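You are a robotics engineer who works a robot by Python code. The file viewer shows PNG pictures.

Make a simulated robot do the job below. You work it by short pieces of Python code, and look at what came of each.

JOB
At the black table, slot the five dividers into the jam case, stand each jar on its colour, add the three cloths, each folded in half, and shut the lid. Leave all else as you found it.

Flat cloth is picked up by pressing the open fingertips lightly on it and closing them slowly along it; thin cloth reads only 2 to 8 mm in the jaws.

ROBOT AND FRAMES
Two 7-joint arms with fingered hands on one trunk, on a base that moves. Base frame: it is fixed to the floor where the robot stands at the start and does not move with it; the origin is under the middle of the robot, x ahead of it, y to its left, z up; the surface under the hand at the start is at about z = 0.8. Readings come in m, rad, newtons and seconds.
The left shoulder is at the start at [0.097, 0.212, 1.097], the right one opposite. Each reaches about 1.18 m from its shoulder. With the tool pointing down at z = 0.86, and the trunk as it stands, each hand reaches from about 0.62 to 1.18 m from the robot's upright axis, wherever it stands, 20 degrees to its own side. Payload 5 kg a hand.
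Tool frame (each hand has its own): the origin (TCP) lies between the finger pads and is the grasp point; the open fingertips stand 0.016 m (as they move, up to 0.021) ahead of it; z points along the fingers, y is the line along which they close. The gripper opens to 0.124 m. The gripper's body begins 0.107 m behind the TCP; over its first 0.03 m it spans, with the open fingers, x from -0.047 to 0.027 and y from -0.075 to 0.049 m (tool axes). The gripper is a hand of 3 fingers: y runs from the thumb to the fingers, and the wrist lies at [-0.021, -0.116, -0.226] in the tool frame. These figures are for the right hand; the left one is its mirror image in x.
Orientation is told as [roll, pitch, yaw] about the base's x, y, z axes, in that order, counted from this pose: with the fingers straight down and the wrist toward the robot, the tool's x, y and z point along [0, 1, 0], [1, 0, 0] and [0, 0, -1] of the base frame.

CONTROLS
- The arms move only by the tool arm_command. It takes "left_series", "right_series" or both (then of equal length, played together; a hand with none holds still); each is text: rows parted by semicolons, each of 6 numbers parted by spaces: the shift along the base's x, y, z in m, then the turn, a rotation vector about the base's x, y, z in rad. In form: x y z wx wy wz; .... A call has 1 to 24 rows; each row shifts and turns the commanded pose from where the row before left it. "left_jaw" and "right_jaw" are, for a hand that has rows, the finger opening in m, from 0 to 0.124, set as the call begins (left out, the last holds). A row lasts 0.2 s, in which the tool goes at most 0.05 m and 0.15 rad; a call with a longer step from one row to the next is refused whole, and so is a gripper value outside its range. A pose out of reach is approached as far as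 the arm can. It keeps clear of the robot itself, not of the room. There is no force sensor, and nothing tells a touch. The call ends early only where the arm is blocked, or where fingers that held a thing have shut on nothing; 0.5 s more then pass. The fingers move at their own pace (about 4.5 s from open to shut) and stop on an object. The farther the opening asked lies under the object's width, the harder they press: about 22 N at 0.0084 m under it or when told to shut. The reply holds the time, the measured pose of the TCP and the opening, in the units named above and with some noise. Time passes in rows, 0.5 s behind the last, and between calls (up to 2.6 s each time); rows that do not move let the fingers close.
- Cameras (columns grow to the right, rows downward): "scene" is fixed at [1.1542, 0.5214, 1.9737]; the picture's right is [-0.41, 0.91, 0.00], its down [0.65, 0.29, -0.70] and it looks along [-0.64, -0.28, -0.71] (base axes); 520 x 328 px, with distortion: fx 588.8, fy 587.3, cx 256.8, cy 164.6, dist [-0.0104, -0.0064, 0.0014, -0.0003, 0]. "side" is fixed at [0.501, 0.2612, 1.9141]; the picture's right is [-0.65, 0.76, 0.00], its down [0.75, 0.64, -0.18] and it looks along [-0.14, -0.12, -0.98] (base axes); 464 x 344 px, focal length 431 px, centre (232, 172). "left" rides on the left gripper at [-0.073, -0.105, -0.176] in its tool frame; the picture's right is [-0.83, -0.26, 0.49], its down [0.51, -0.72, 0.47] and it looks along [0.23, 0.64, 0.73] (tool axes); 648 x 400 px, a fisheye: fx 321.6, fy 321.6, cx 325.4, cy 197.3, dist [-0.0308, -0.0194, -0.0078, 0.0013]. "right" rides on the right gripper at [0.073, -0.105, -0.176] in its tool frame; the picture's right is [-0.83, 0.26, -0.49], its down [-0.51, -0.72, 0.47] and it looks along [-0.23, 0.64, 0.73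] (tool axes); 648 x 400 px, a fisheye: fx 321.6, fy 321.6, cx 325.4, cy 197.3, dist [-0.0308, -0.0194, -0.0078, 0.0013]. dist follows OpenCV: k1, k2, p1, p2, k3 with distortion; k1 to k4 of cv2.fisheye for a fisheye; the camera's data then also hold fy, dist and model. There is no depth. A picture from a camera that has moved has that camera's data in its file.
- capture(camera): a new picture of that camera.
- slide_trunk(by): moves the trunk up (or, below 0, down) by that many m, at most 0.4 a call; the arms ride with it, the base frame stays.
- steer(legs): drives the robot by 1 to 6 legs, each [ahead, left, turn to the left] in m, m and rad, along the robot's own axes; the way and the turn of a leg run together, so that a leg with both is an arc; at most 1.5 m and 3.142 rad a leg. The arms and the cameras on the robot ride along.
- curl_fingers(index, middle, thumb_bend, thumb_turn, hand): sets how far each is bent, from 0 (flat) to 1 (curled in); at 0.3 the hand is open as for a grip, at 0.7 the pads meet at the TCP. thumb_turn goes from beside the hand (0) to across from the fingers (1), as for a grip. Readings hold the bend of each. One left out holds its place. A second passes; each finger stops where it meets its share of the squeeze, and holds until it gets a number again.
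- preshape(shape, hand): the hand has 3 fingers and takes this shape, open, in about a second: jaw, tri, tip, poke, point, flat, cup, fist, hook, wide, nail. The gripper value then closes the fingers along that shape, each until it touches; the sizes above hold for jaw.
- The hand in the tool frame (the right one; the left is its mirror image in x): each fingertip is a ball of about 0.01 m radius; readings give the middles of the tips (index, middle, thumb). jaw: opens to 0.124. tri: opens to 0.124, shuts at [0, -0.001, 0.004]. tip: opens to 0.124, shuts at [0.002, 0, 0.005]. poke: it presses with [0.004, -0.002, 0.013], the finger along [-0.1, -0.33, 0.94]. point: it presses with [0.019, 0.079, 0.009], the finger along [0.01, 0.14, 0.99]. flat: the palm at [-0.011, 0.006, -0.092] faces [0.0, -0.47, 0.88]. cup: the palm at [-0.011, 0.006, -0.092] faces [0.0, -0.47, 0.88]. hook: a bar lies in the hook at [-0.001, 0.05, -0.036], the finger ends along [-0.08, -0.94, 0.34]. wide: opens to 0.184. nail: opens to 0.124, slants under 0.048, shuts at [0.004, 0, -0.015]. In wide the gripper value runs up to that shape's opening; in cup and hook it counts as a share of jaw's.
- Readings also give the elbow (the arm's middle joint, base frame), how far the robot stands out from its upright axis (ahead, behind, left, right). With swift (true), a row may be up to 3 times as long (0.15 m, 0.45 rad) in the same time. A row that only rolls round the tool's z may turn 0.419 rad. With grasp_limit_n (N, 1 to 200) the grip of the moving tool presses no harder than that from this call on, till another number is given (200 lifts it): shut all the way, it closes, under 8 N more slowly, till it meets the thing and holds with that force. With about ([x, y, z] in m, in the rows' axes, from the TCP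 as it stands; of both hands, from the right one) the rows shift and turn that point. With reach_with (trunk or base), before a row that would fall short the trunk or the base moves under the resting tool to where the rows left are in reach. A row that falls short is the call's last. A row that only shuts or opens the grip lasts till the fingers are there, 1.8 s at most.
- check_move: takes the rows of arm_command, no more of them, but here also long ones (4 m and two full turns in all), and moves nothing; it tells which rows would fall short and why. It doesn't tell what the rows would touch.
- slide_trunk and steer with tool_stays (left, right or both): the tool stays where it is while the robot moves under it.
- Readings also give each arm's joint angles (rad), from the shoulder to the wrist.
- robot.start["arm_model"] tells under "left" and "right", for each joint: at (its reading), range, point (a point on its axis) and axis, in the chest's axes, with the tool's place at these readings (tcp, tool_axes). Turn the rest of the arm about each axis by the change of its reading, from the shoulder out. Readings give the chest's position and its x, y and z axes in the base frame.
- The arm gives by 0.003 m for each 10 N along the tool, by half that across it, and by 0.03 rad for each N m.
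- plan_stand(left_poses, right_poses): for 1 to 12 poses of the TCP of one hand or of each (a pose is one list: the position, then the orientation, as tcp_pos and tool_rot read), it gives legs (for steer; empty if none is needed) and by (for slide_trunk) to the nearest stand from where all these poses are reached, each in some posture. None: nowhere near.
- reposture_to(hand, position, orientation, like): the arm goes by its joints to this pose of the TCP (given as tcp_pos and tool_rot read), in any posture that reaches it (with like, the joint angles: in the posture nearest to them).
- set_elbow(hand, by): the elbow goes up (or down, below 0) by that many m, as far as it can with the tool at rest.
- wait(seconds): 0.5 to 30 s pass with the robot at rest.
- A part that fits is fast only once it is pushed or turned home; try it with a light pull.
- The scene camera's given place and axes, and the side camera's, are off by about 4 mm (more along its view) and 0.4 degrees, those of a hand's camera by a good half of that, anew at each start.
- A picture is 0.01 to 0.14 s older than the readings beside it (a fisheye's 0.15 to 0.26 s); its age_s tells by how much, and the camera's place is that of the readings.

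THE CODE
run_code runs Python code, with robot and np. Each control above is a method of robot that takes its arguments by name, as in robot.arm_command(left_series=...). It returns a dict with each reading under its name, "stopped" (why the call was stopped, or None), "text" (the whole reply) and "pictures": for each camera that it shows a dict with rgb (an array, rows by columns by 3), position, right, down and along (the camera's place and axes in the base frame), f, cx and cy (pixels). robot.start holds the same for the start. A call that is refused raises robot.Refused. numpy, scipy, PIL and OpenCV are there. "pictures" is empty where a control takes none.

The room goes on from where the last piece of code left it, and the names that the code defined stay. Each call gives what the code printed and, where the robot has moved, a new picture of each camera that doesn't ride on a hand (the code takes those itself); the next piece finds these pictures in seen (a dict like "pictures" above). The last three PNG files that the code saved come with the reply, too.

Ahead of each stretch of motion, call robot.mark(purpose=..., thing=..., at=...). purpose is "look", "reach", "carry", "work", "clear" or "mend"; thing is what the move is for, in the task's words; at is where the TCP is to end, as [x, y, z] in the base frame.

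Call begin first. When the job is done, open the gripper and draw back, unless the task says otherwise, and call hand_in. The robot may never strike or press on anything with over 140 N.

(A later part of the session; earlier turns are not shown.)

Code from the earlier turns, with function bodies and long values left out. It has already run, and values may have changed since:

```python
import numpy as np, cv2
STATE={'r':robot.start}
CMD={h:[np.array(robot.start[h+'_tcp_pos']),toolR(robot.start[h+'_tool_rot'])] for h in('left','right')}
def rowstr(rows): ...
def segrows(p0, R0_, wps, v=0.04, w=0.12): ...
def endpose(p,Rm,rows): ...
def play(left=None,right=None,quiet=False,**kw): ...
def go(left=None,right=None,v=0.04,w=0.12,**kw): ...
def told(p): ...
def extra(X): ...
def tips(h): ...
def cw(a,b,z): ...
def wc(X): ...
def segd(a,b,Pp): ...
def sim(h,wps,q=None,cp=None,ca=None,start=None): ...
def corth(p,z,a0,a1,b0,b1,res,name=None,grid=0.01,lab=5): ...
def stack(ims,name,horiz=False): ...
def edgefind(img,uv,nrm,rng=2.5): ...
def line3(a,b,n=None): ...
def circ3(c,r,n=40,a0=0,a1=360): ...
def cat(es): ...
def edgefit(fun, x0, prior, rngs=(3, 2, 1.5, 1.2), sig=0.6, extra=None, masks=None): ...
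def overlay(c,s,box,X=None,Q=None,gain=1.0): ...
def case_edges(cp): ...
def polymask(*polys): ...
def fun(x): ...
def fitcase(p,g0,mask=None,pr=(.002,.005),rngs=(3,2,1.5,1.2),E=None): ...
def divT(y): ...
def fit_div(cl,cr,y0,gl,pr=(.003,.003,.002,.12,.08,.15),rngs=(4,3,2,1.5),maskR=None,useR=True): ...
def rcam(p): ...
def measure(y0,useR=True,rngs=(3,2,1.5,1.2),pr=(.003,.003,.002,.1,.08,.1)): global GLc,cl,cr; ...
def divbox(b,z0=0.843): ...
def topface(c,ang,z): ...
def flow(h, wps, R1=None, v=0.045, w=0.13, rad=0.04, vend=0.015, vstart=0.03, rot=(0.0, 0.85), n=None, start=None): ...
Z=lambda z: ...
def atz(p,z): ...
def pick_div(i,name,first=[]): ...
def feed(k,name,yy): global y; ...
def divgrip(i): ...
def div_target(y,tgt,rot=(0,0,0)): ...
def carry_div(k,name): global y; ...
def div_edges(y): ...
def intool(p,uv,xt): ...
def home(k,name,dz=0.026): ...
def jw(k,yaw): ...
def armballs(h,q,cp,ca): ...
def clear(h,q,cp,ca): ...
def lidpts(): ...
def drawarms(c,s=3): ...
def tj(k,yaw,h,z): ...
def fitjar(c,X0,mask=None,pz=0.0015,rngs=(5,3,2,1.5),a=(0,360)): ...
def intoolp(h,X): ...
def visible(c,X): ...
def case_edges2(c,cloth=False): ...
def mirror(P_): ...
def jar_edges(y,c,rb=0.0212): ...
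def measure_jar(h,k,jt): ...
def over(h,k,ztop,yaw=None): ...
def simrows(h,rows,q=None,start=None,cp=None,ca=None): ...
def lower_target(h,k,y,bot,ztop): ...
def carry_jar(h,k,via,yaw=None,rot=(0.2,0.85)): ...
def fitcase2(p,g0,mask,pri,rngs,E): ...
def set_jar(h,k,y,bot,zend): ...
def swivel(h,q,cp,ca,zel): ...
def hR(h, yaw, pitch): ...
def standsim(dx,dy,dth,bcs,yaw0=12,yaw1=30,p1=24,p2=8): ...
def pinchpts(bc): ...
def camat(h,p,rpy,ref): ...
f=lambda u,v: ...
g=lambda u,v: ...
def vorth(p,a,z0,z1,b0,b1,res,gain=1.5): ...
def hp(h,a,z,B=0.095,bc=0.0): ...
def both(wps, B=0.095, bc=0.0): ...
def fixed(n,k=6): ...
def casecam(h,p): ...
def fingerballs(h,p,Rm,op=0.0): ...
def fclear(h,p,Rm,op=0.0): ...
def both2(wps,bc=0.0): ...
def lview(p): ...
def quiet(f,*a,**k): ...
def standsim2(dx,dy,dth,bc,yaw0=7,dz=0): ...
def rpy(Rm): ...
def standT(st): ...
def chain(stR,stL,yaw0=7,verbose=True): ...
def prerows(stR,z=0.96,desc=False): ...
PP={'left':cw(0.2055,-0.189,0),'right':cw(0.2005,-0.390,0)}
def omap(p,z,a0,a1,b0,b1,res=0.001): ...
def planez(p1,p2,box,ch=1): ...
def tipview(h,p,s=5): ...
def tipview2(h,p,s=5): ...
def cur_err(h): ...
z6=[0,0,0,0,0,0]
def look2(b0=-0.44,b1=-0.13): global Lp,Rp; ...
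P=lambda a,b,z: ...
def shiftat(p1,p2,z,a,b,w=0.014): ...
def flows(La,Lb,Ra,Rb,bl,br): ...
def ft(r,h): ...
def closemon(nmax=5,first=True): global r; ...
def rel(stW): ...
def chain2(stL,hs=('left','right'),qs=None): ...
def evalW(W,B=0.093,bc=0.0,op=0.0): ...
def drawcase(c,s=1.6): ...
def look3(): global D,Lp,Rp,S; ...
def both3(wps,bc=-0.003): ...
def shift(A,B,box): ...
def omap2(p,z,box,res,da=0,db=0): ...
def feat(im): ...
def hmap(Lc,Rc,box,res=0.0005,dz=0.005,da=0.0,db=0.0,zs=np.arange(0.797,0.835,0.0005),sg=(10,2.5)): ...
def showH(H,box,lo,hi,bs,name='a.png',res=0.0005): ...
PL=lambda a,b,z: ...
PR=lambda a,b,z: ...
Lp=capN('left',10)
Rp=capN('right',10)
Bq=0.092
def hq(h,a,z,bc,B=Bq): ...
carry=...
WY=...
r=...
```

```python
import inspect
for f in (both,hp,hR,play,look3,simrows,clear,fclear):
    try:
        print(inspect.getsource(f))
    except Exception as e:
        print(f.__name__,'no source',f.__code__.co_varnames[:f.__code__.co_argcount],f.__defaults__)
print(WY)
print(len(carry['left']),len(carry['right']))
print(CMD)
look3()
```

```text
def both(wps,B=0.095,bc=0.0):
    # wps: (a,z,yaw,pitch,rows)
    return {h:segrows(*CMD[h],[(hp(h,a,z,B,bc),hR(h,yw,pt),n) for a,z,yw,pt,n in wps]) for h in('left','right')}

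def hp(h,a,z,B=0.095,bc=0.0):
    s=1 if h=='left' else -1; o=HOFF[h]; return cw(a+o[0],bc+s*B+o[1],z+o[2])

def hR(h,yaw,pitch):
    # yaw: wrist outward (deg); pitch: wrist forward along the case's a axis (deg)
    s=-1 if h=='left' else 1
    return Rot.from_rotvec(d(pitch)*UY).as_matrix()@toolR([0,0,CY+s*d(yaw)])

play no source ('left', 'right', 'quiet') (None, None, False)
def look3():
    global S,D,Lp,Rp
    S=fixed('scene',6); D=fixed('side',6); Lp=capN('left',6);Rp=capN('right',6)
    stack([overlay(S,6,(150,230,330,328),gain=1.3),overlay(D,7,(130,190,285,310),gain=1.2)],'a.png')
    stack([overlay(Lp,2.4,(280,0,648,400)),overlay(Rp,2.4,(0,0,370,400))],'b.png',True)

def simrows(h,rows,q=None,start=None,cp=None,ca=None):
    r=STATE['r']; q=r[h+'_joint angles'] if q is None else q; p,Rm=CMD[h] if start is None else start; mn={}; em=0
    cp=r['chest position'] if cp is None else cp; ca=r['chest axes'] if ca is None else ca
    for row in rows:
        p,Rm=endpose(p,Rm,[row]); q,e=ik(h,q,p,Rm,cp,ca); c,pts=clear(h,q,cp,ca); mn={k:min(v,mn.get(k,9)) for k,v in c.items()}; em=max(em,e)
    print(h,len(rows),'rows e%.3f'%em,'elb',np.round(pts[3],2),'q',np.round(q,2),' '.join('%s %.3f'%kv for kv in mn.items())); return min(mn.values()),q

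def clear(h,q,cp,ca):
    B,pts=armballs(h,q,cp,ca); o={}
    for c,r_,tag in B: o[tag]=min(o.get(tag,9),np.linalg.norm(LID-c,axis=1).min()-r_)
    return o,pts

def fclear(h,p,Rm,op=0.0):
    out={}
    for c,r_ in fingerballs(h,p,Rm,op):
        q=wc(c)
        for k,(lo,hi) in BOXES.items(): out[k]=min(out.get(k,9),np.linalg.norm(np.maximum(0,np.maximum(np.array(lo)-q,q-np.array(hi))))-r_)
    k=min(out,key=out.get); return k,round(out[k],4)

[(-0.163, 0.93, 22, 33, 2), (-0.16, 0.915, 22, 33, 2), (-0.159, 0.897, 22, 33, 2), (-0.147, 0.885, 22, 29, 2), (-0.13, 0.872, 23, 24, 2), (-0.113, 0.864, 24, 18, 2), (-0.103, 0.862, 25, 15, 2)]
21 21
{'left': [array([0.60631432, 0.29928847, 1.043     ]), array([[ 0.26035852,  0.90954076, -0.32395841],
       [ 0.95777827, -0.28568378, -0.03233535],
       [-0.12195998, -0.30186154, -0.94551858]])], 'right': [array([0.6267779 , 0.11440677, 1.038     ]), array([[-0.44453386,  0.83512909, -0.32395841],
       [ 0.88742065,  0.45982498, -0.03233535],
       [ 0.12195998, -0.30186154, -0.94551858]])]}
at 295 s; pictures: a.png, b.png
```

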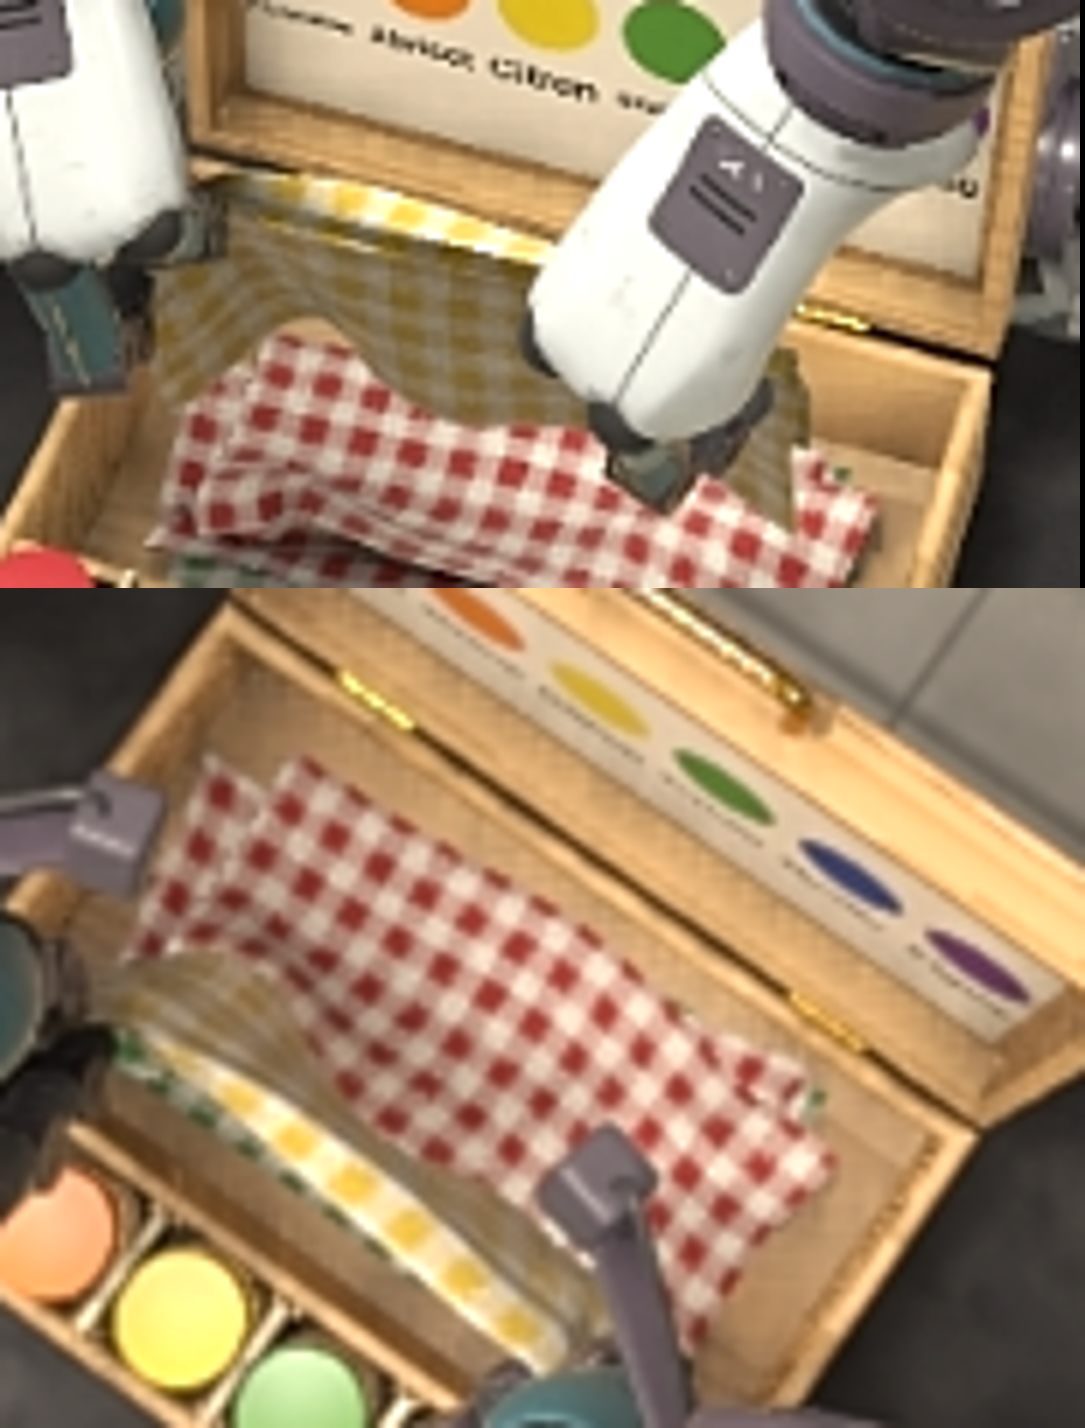

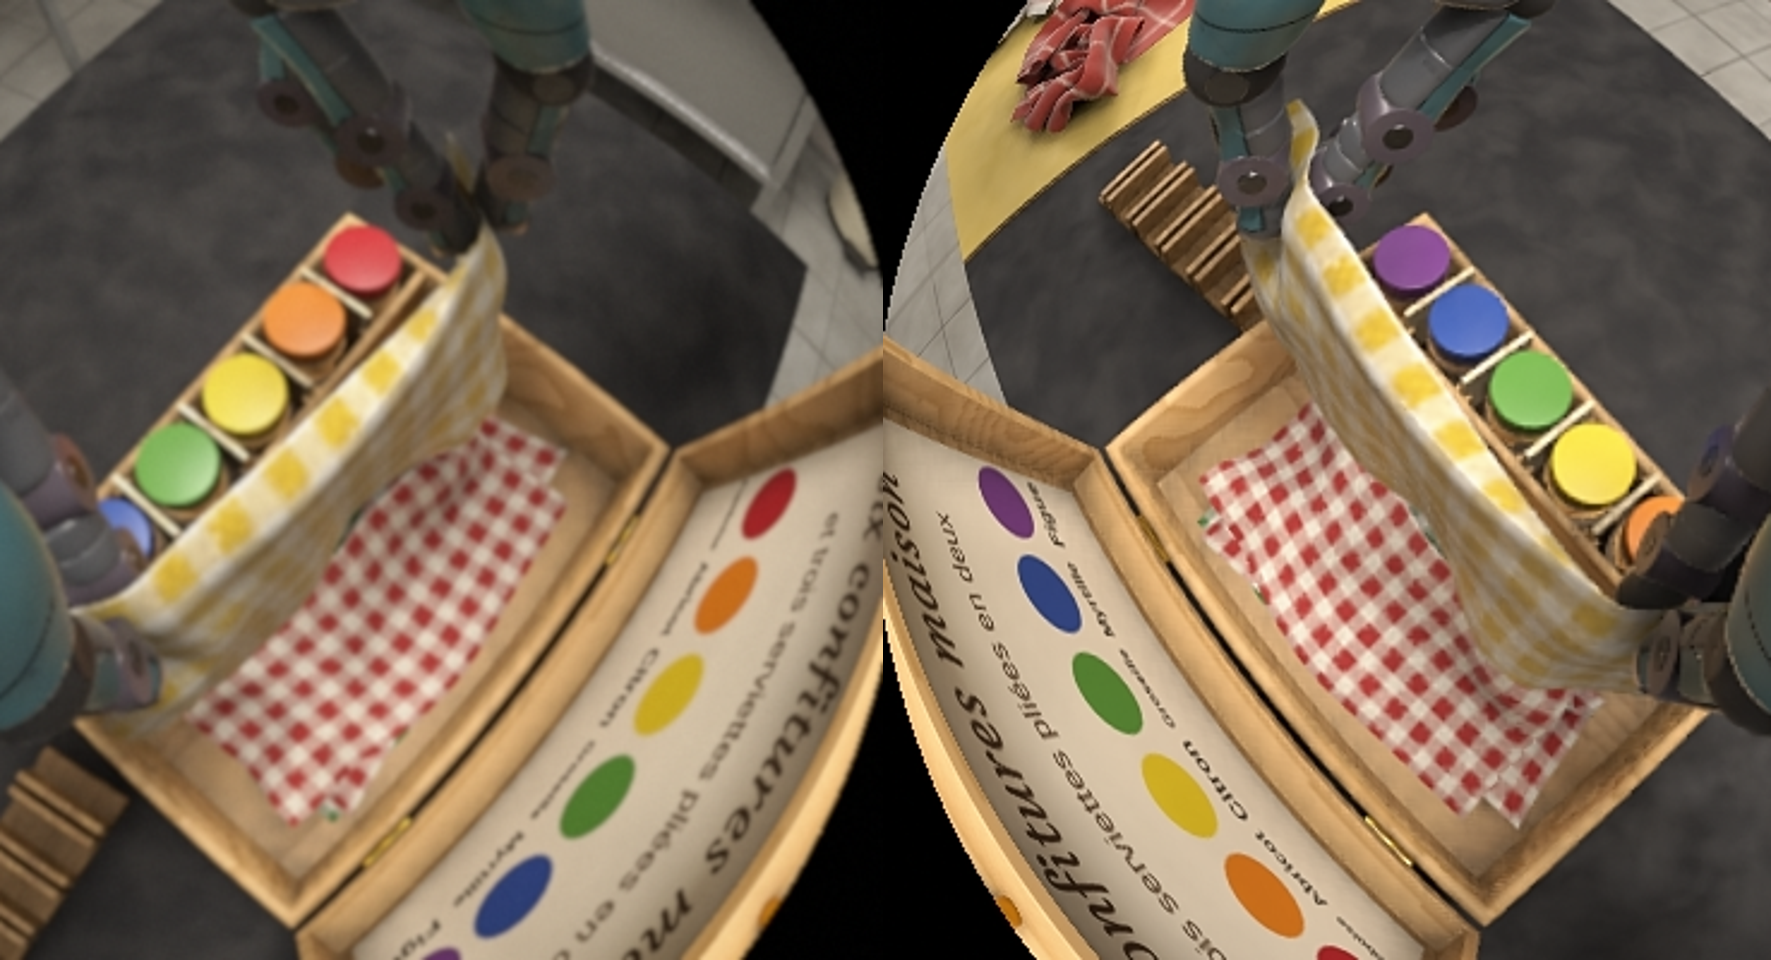

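```python
robot.mark(purpose='carry',thing='yellow cloth',at=[float(x) for x in hp('left',-0.103,0.862,0.092)])
rows={}
for h in ('left','right'):
    r0=list(carry[h][15:])
    p,Rm=endpose(*CMD[h],r0)
    r1=segrows(p,Rm,[(hp(h,a,z,0.092,0),hR(h,yw,pt),n) for a,z,yw,pt,n in WY[:3]])
    rows[h]=r0+list(r1)
    simrows(h,rows[h])
r=play(left=rows['left'],right=rows['right'])
look3()
```

```text
left 12 rows e0.000 elb [0.4  0.68 1.41] q [-0.56  2.39  0.65  2.2   1.64 -0.7   0.99] up 0.269 fore 0.084 wr 0.061 hand 0.031 cam 0.060
right 12 rows e0.000 elb [ 0.44 -0.37  1.17] q [ 1.82  0.8  -1.56  2.11  1.41 -1.3   0.91] up 0.266 fore 0.078 wr 0.062 hand 0.032 cam 0.061
t 298.1 stopped None
left [0.5177, 0.2883, 0.9002] [-0.241, 0.531, -0.353] gap 0.0 elbow [0.3971, 0.6908, 1.3882] q [-0.613, 2.356, 0.719, 2.197, 1.614, -0.752, 0.997]
right [0.5388, 0.1048, 0.896] [0.242, 0.534, 0.552] gap 0.0022 elbow [0.444, -0.373, 1.165] q [1.81, 0.803, -1.548, 2.103, 1.415, -1.306, 0.899]
  err [-0.1 -2.1  0.2] [-0.001  0.002 -0.002]
  err [ 0.6 -0.8  1. ] [0.    0.005 0.002]
at 298 s; pictures: scene, side, a.png, b.png
```

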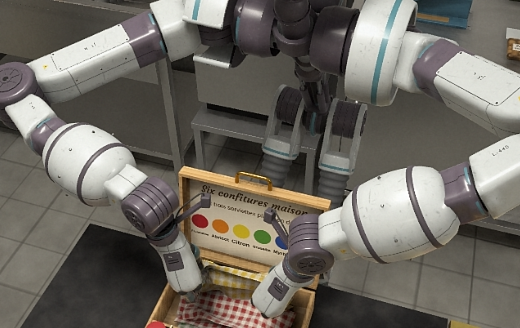

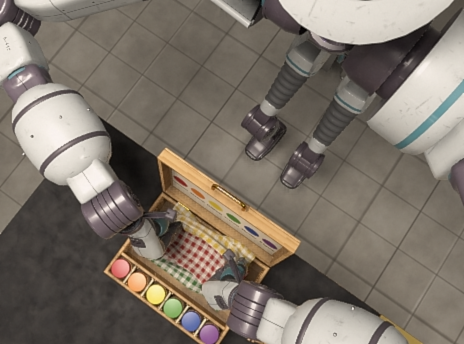

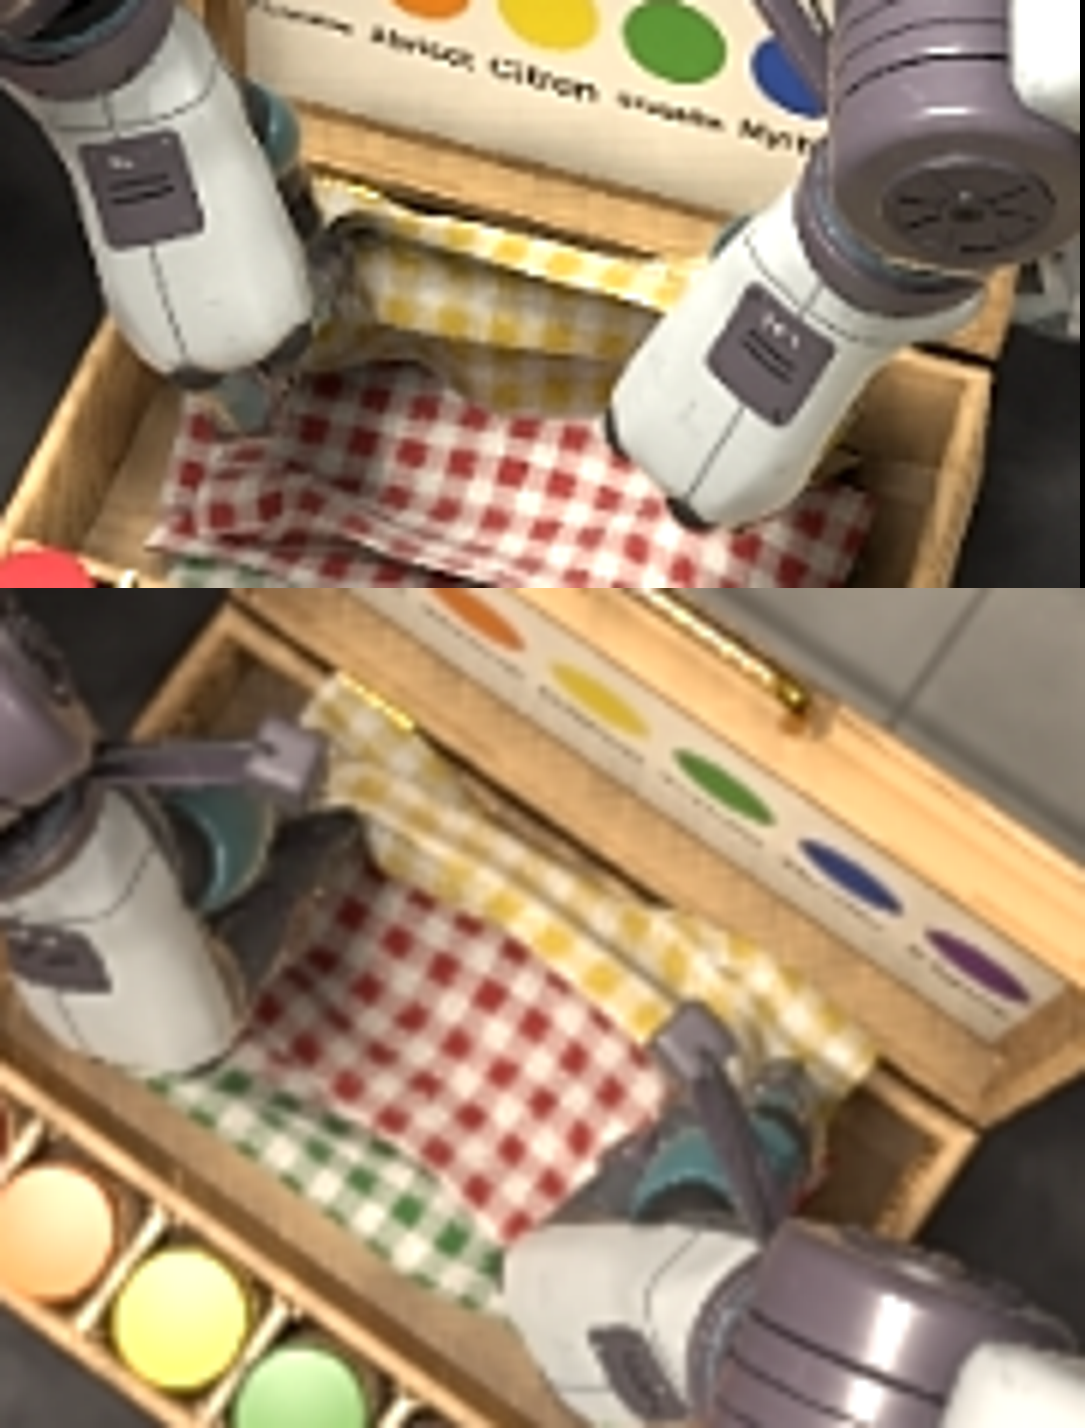

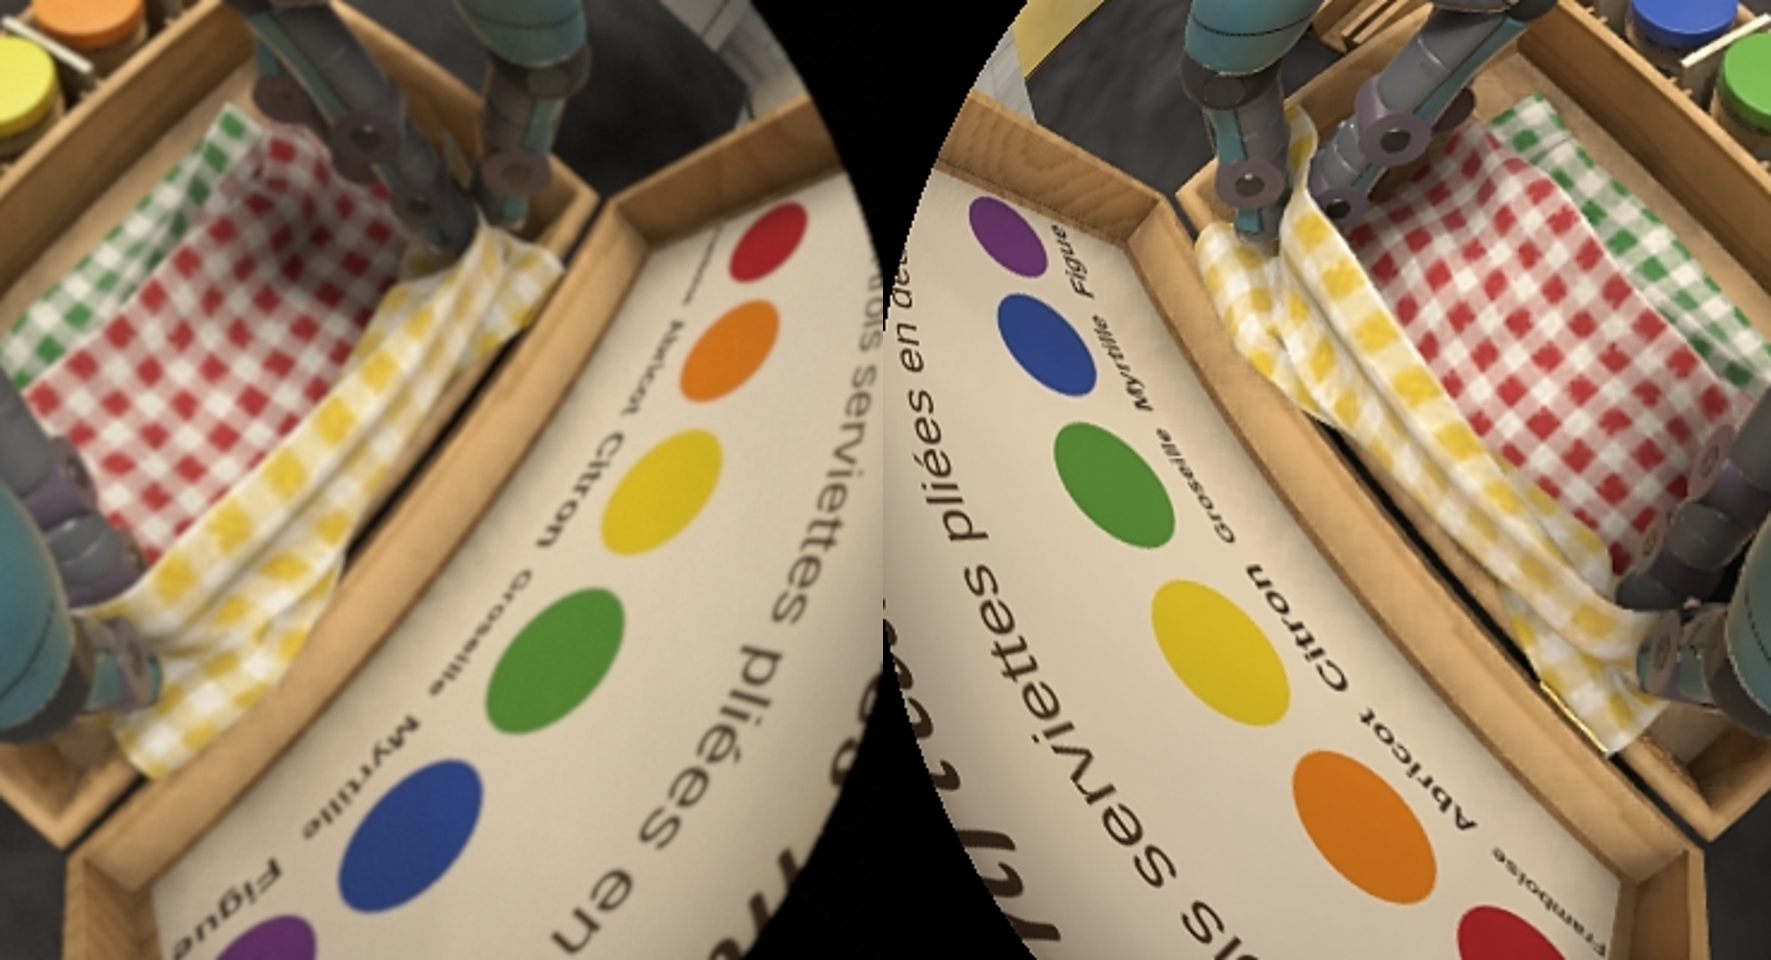

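```python
W=both(WY[3:6],B=0.092,bc=0)
r=play(left=W['left'],right=W['right'])
look3()
```

```text
t 299.8 stopped None
left [0.5643, 0.2934, 0.8673] [-0.131, 0.288, -0.34] gap 0.0 elbow [0.4028, 0.6932, 1.3699] q [-0.663, 2.353, 0.698, 2.218, 1.129, -0.684, 1.267]
right [0.5845, 0.1097, 0.863] [0.138, 0.292, 0.539] gap 0.0022 elbow [0.4351, -0.3791, 1.1521] q [1.773, 0.82, -1.583, 2.124, 1.119, -1.166, 0.909]
  err [ 0.8 -1.6  0.3] [ 0.001  0.002 -0.002]
  err [ 0.5 -0.4  1. ] [ 0.002  0.008 -0.   ]
at 300 s; pictures: scene, side, a.png, b.png
```

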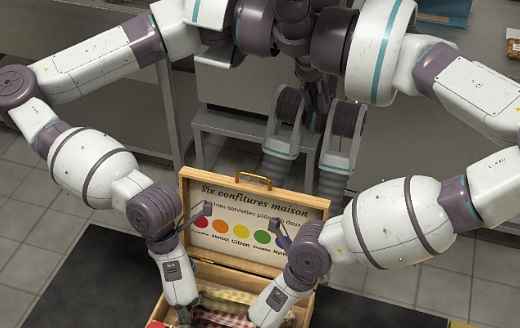

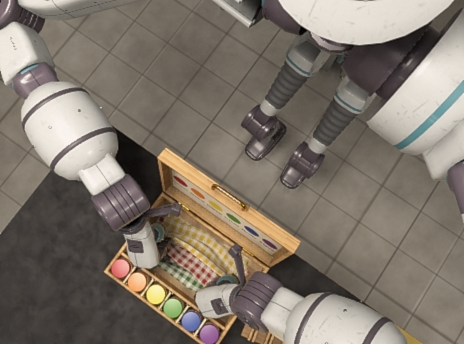

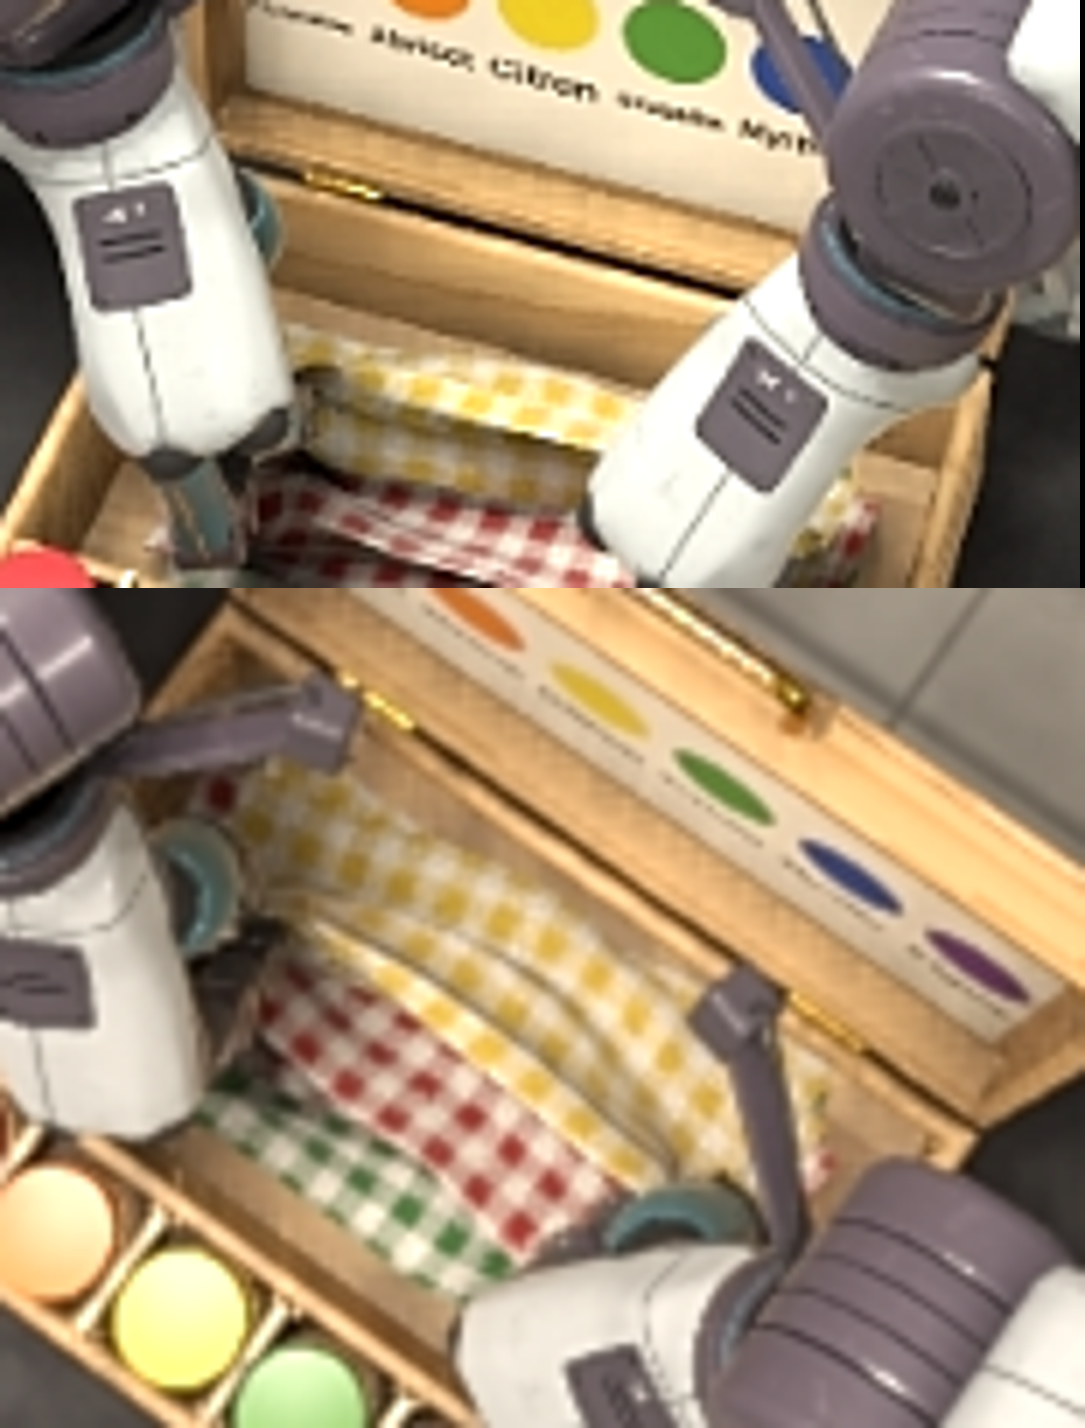

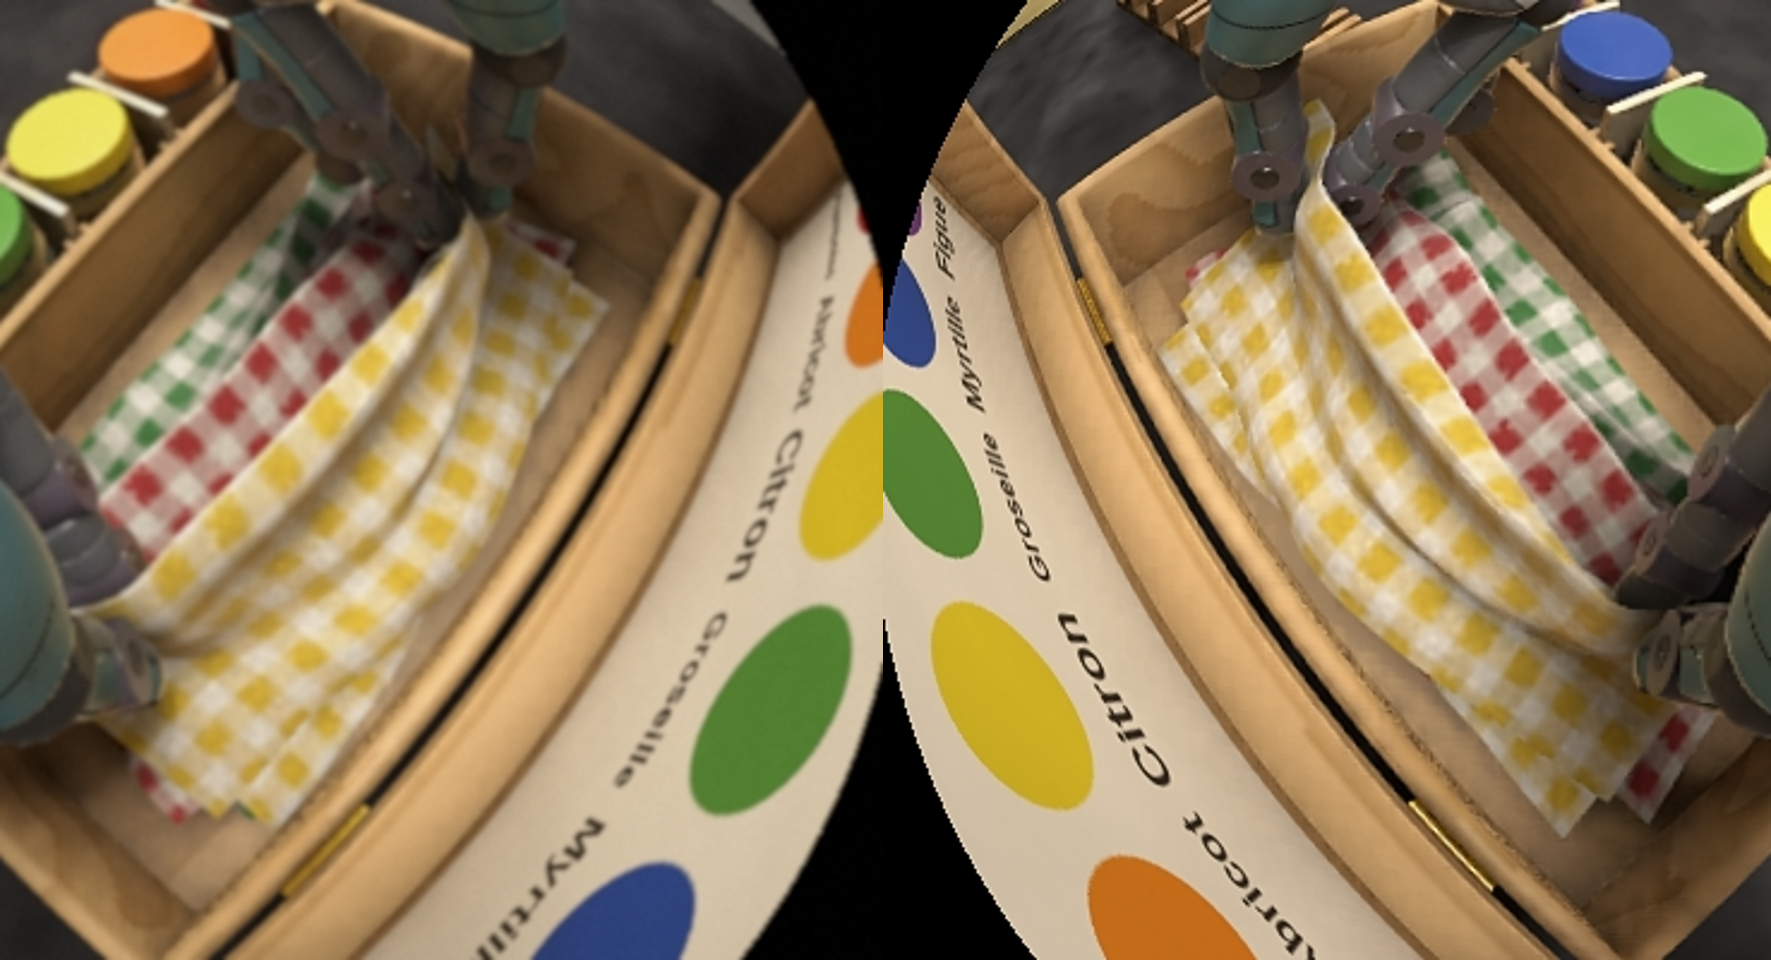

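```python
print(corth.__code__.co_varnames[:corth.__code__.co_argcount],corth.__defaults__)
A=corth(told(Lp),0.83,-0.21,-0.01,-0.17,0.17,0.0004); B_=corth(told(Rp),0.83,-0.21,-0.01,-0.17,0.17,0.0004)
stack([A,B_],'c.png')
for h in ('left','right'): print(h,[np.round(wc(t),4) for t in tips(h)])
```

```text
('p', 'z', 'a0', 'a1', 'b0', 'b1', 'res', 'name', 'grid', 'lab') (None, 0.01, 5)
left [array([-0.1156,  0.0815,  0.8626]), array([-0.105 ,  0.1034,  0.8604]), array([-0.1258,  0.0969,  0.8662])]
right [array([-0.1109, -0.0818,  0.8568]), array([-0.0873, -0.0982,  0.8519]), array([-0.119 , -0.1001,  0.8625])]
at 300 s; pictures: c.png
```

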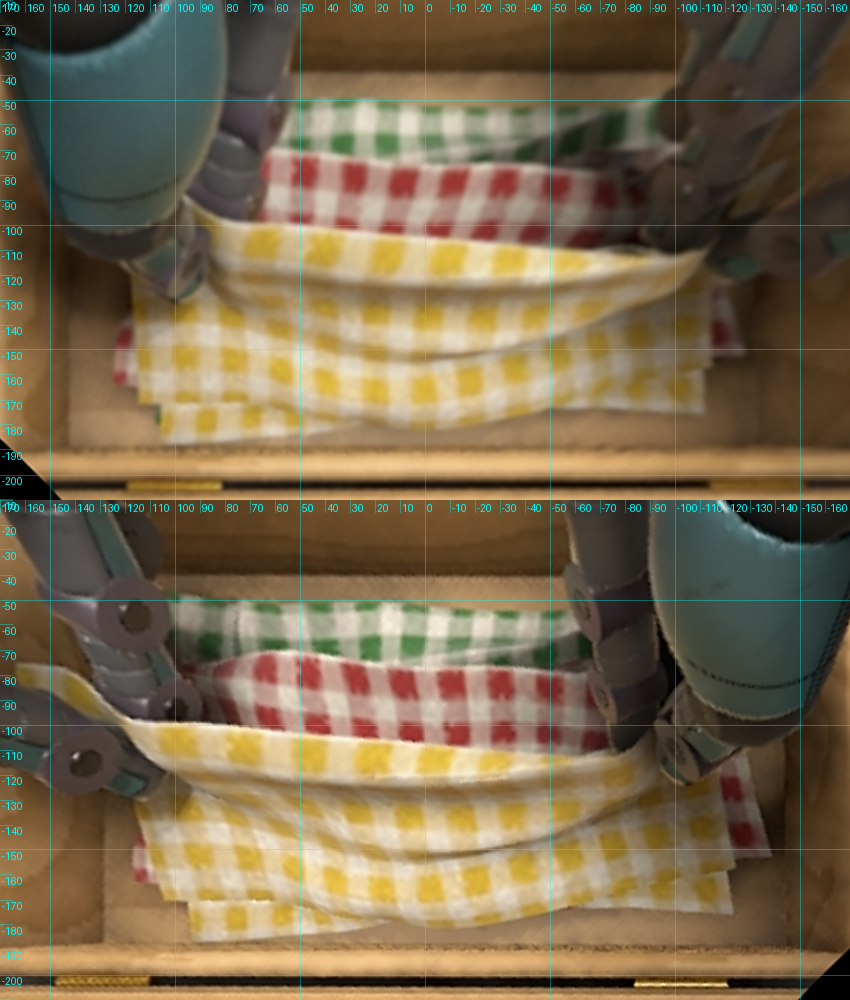

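```python
W=both([(-0.106,0.860,25,16,2)],B=0.092,bc=0)
for h in ('left','right'):
    print(fclear(h,hp(h,-0.106,0.860,0.092),hR(h,25,16),0.0),fclear(h,hp(h,-0.106,0.860,0.092),hR(h,25,16),0.02))
r=play(left=W['left'],right=W['right'],quiet=True)
robot.mark(purpose='clear',thing='yellow cloth',at=[float(x) for x in hp('left',-0.04,0.95,0.092)])
r=play(left=[z6],right=[z6],left_jaw=0.02,right_jaw=0.02,quiet=True)
WR=[(-0.099,0.872,27,13,2),(-0.092,0.890,27,10,2),(-0.07,0.912,25,6,2),(-0.04,0.95,23,6,2)]
W=both(WR,B=0.092,bc=0)
r=play(left=W['left'],right=W['right'])
look3()
```

```text
('part', np.float64(0.0162)) ('part', np.float64(0.0117))
('part', np.float64(0.0136)) ('part', np.float64(0.0092))
t 304.7 stopped None
left [0.6365, 0.3015, 0.9528] [-0.044, 0.096, -0.308] gap 0.0222 elbow [0.378, 0.7001, 1.4069] q [-0.541, 2.327, 0.745, 2.203, 1.07, -0.733, 1.278]
right [0.6581, 0.1165, 0.9468] [0.047, 0.099, 0.51] gap 0.0192 elbow [0.446, -0.3749, 1.1831] q [1.857, 0.81, -1.504, 2.105, 1.044, -1.18, 0.899]
  err [ 0.3 -0.8 -0.2] [-0.003  0.001 -0.004]
  err [ 1.5 -0.9 -1.2] [0.004 0.005 0.007]
at 305 s; pictures: scene, side, a.png, b.png
```

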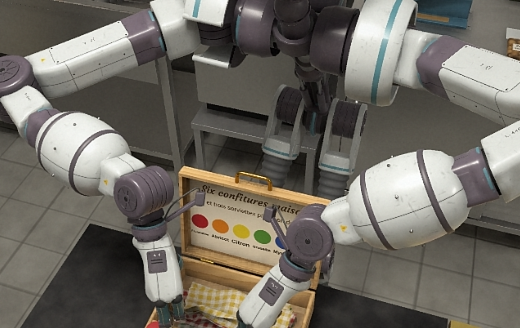

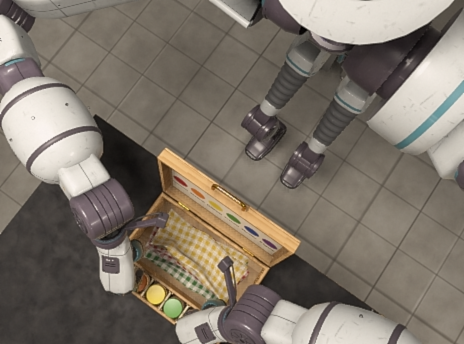

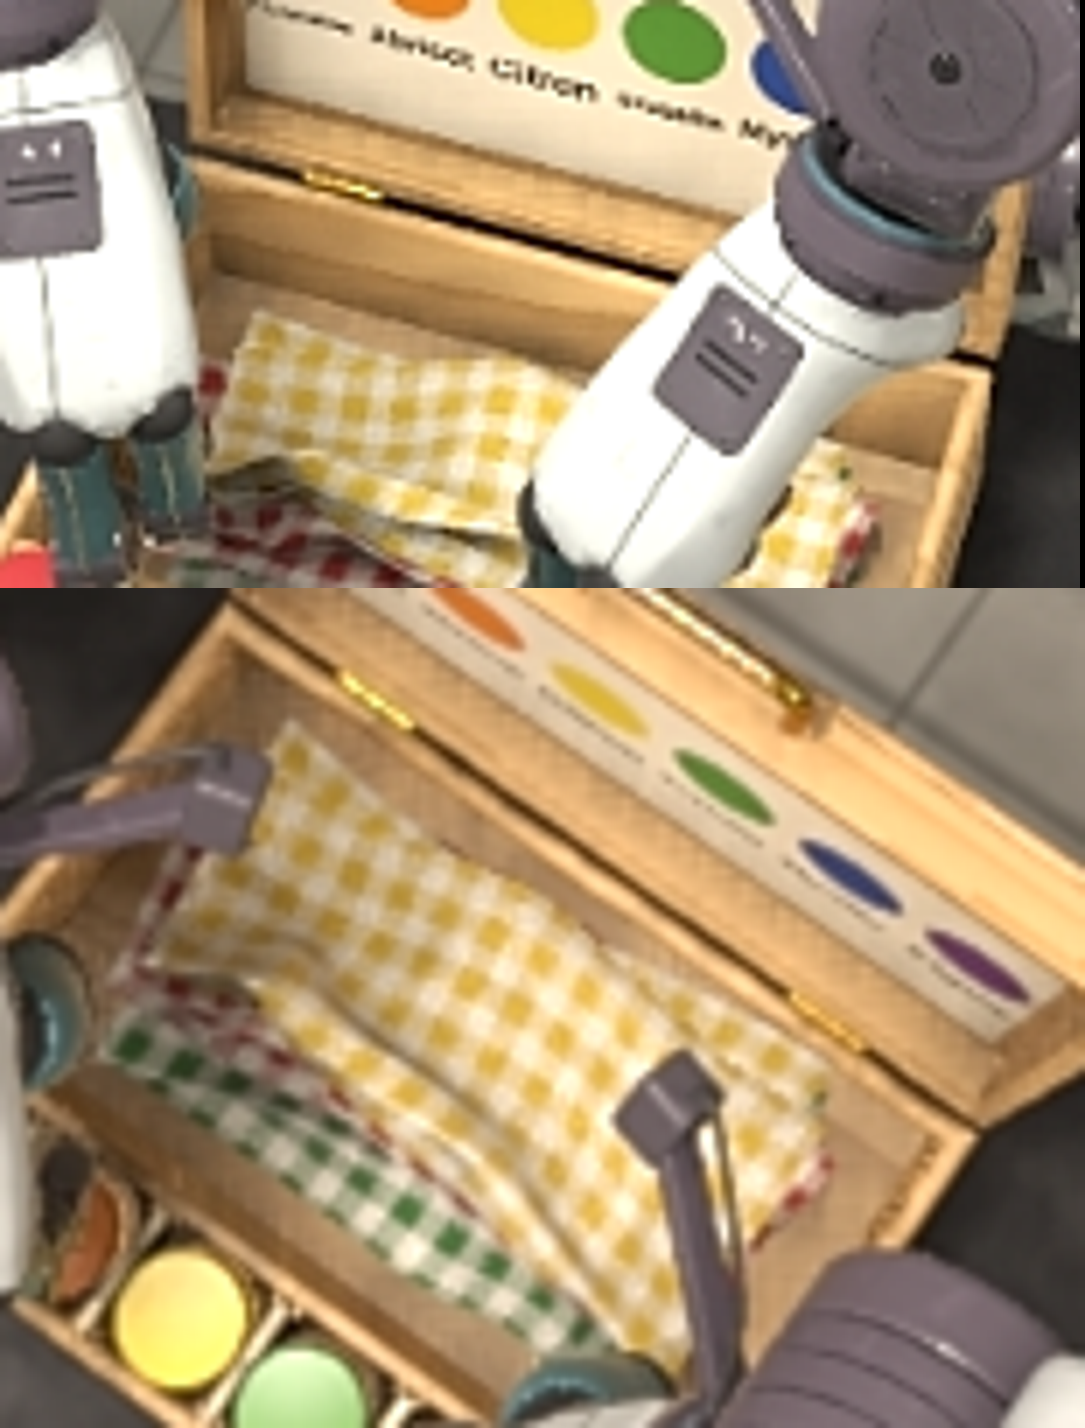

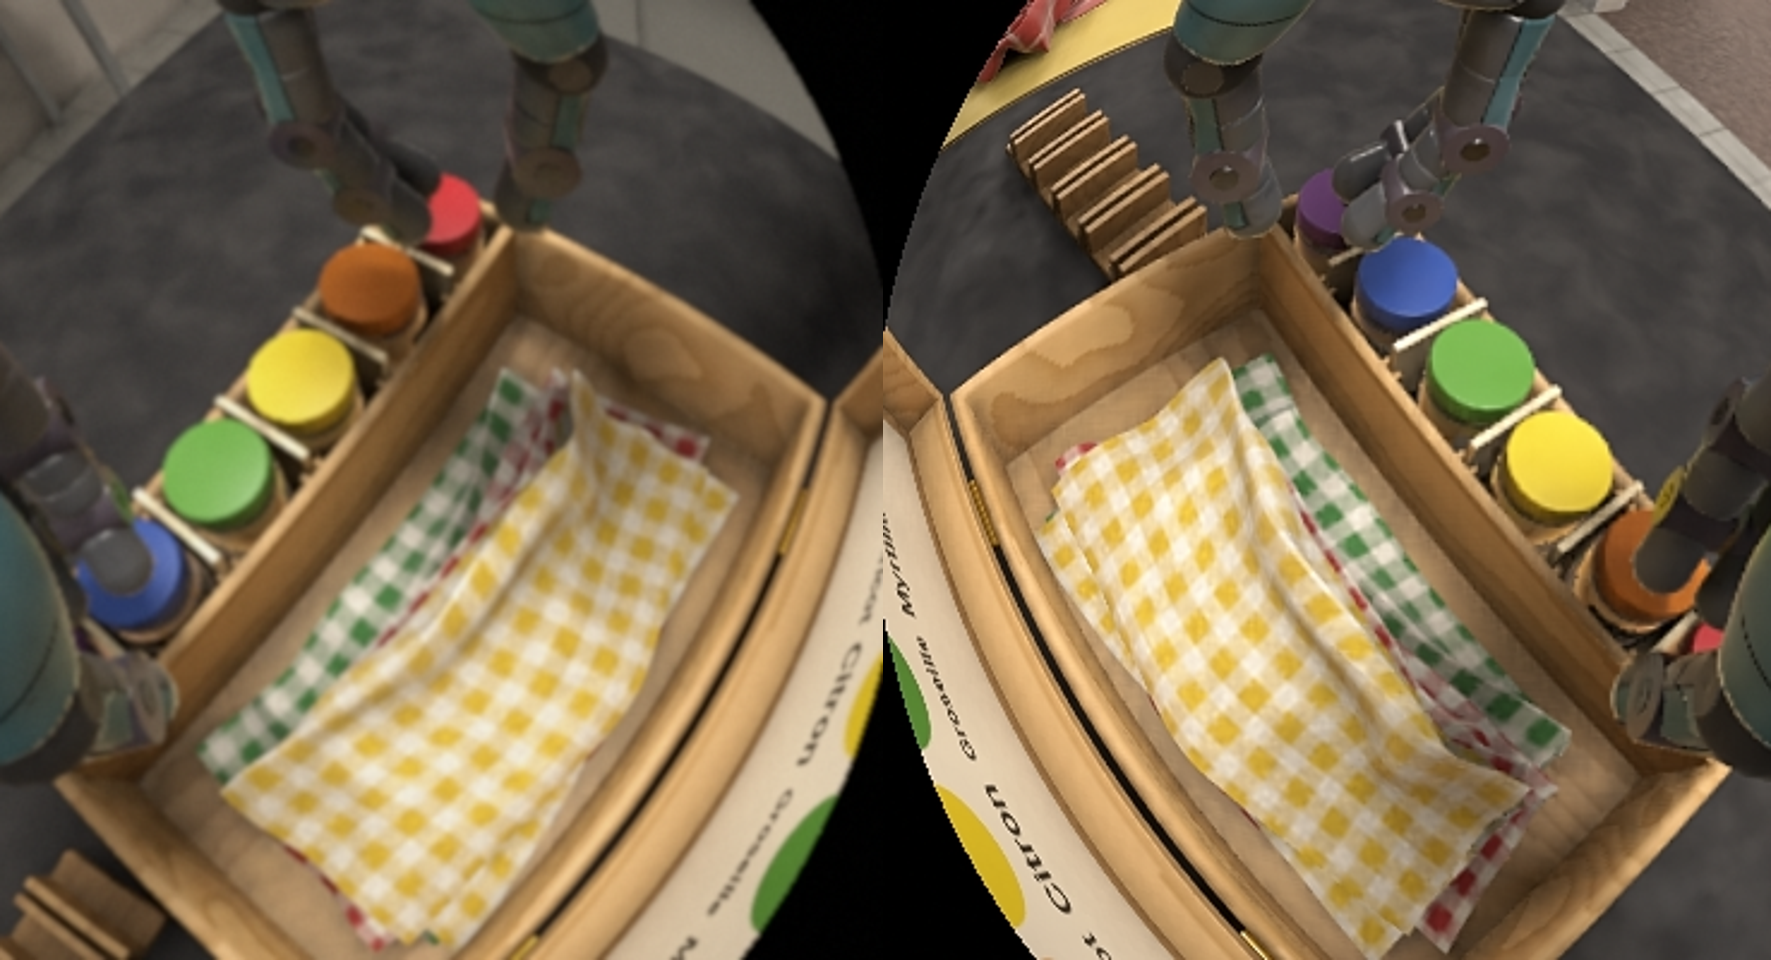

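```python
A=corth(told(Lp),0.83,-0.21,-0.01,-0.17,0.17,0.0003); B_=corth(told(Rp),0.83,-0.21,-0.01,-0.17,0.17,0.0003)
stack([A,B_],'c.png')
stack([overlay(Lp,4.5,(340,140,600,400)),overlay(Rp,4.5,(50,140,310,400))],'b.png',True)
```

```text
at 305 s; pictures: c.png
```

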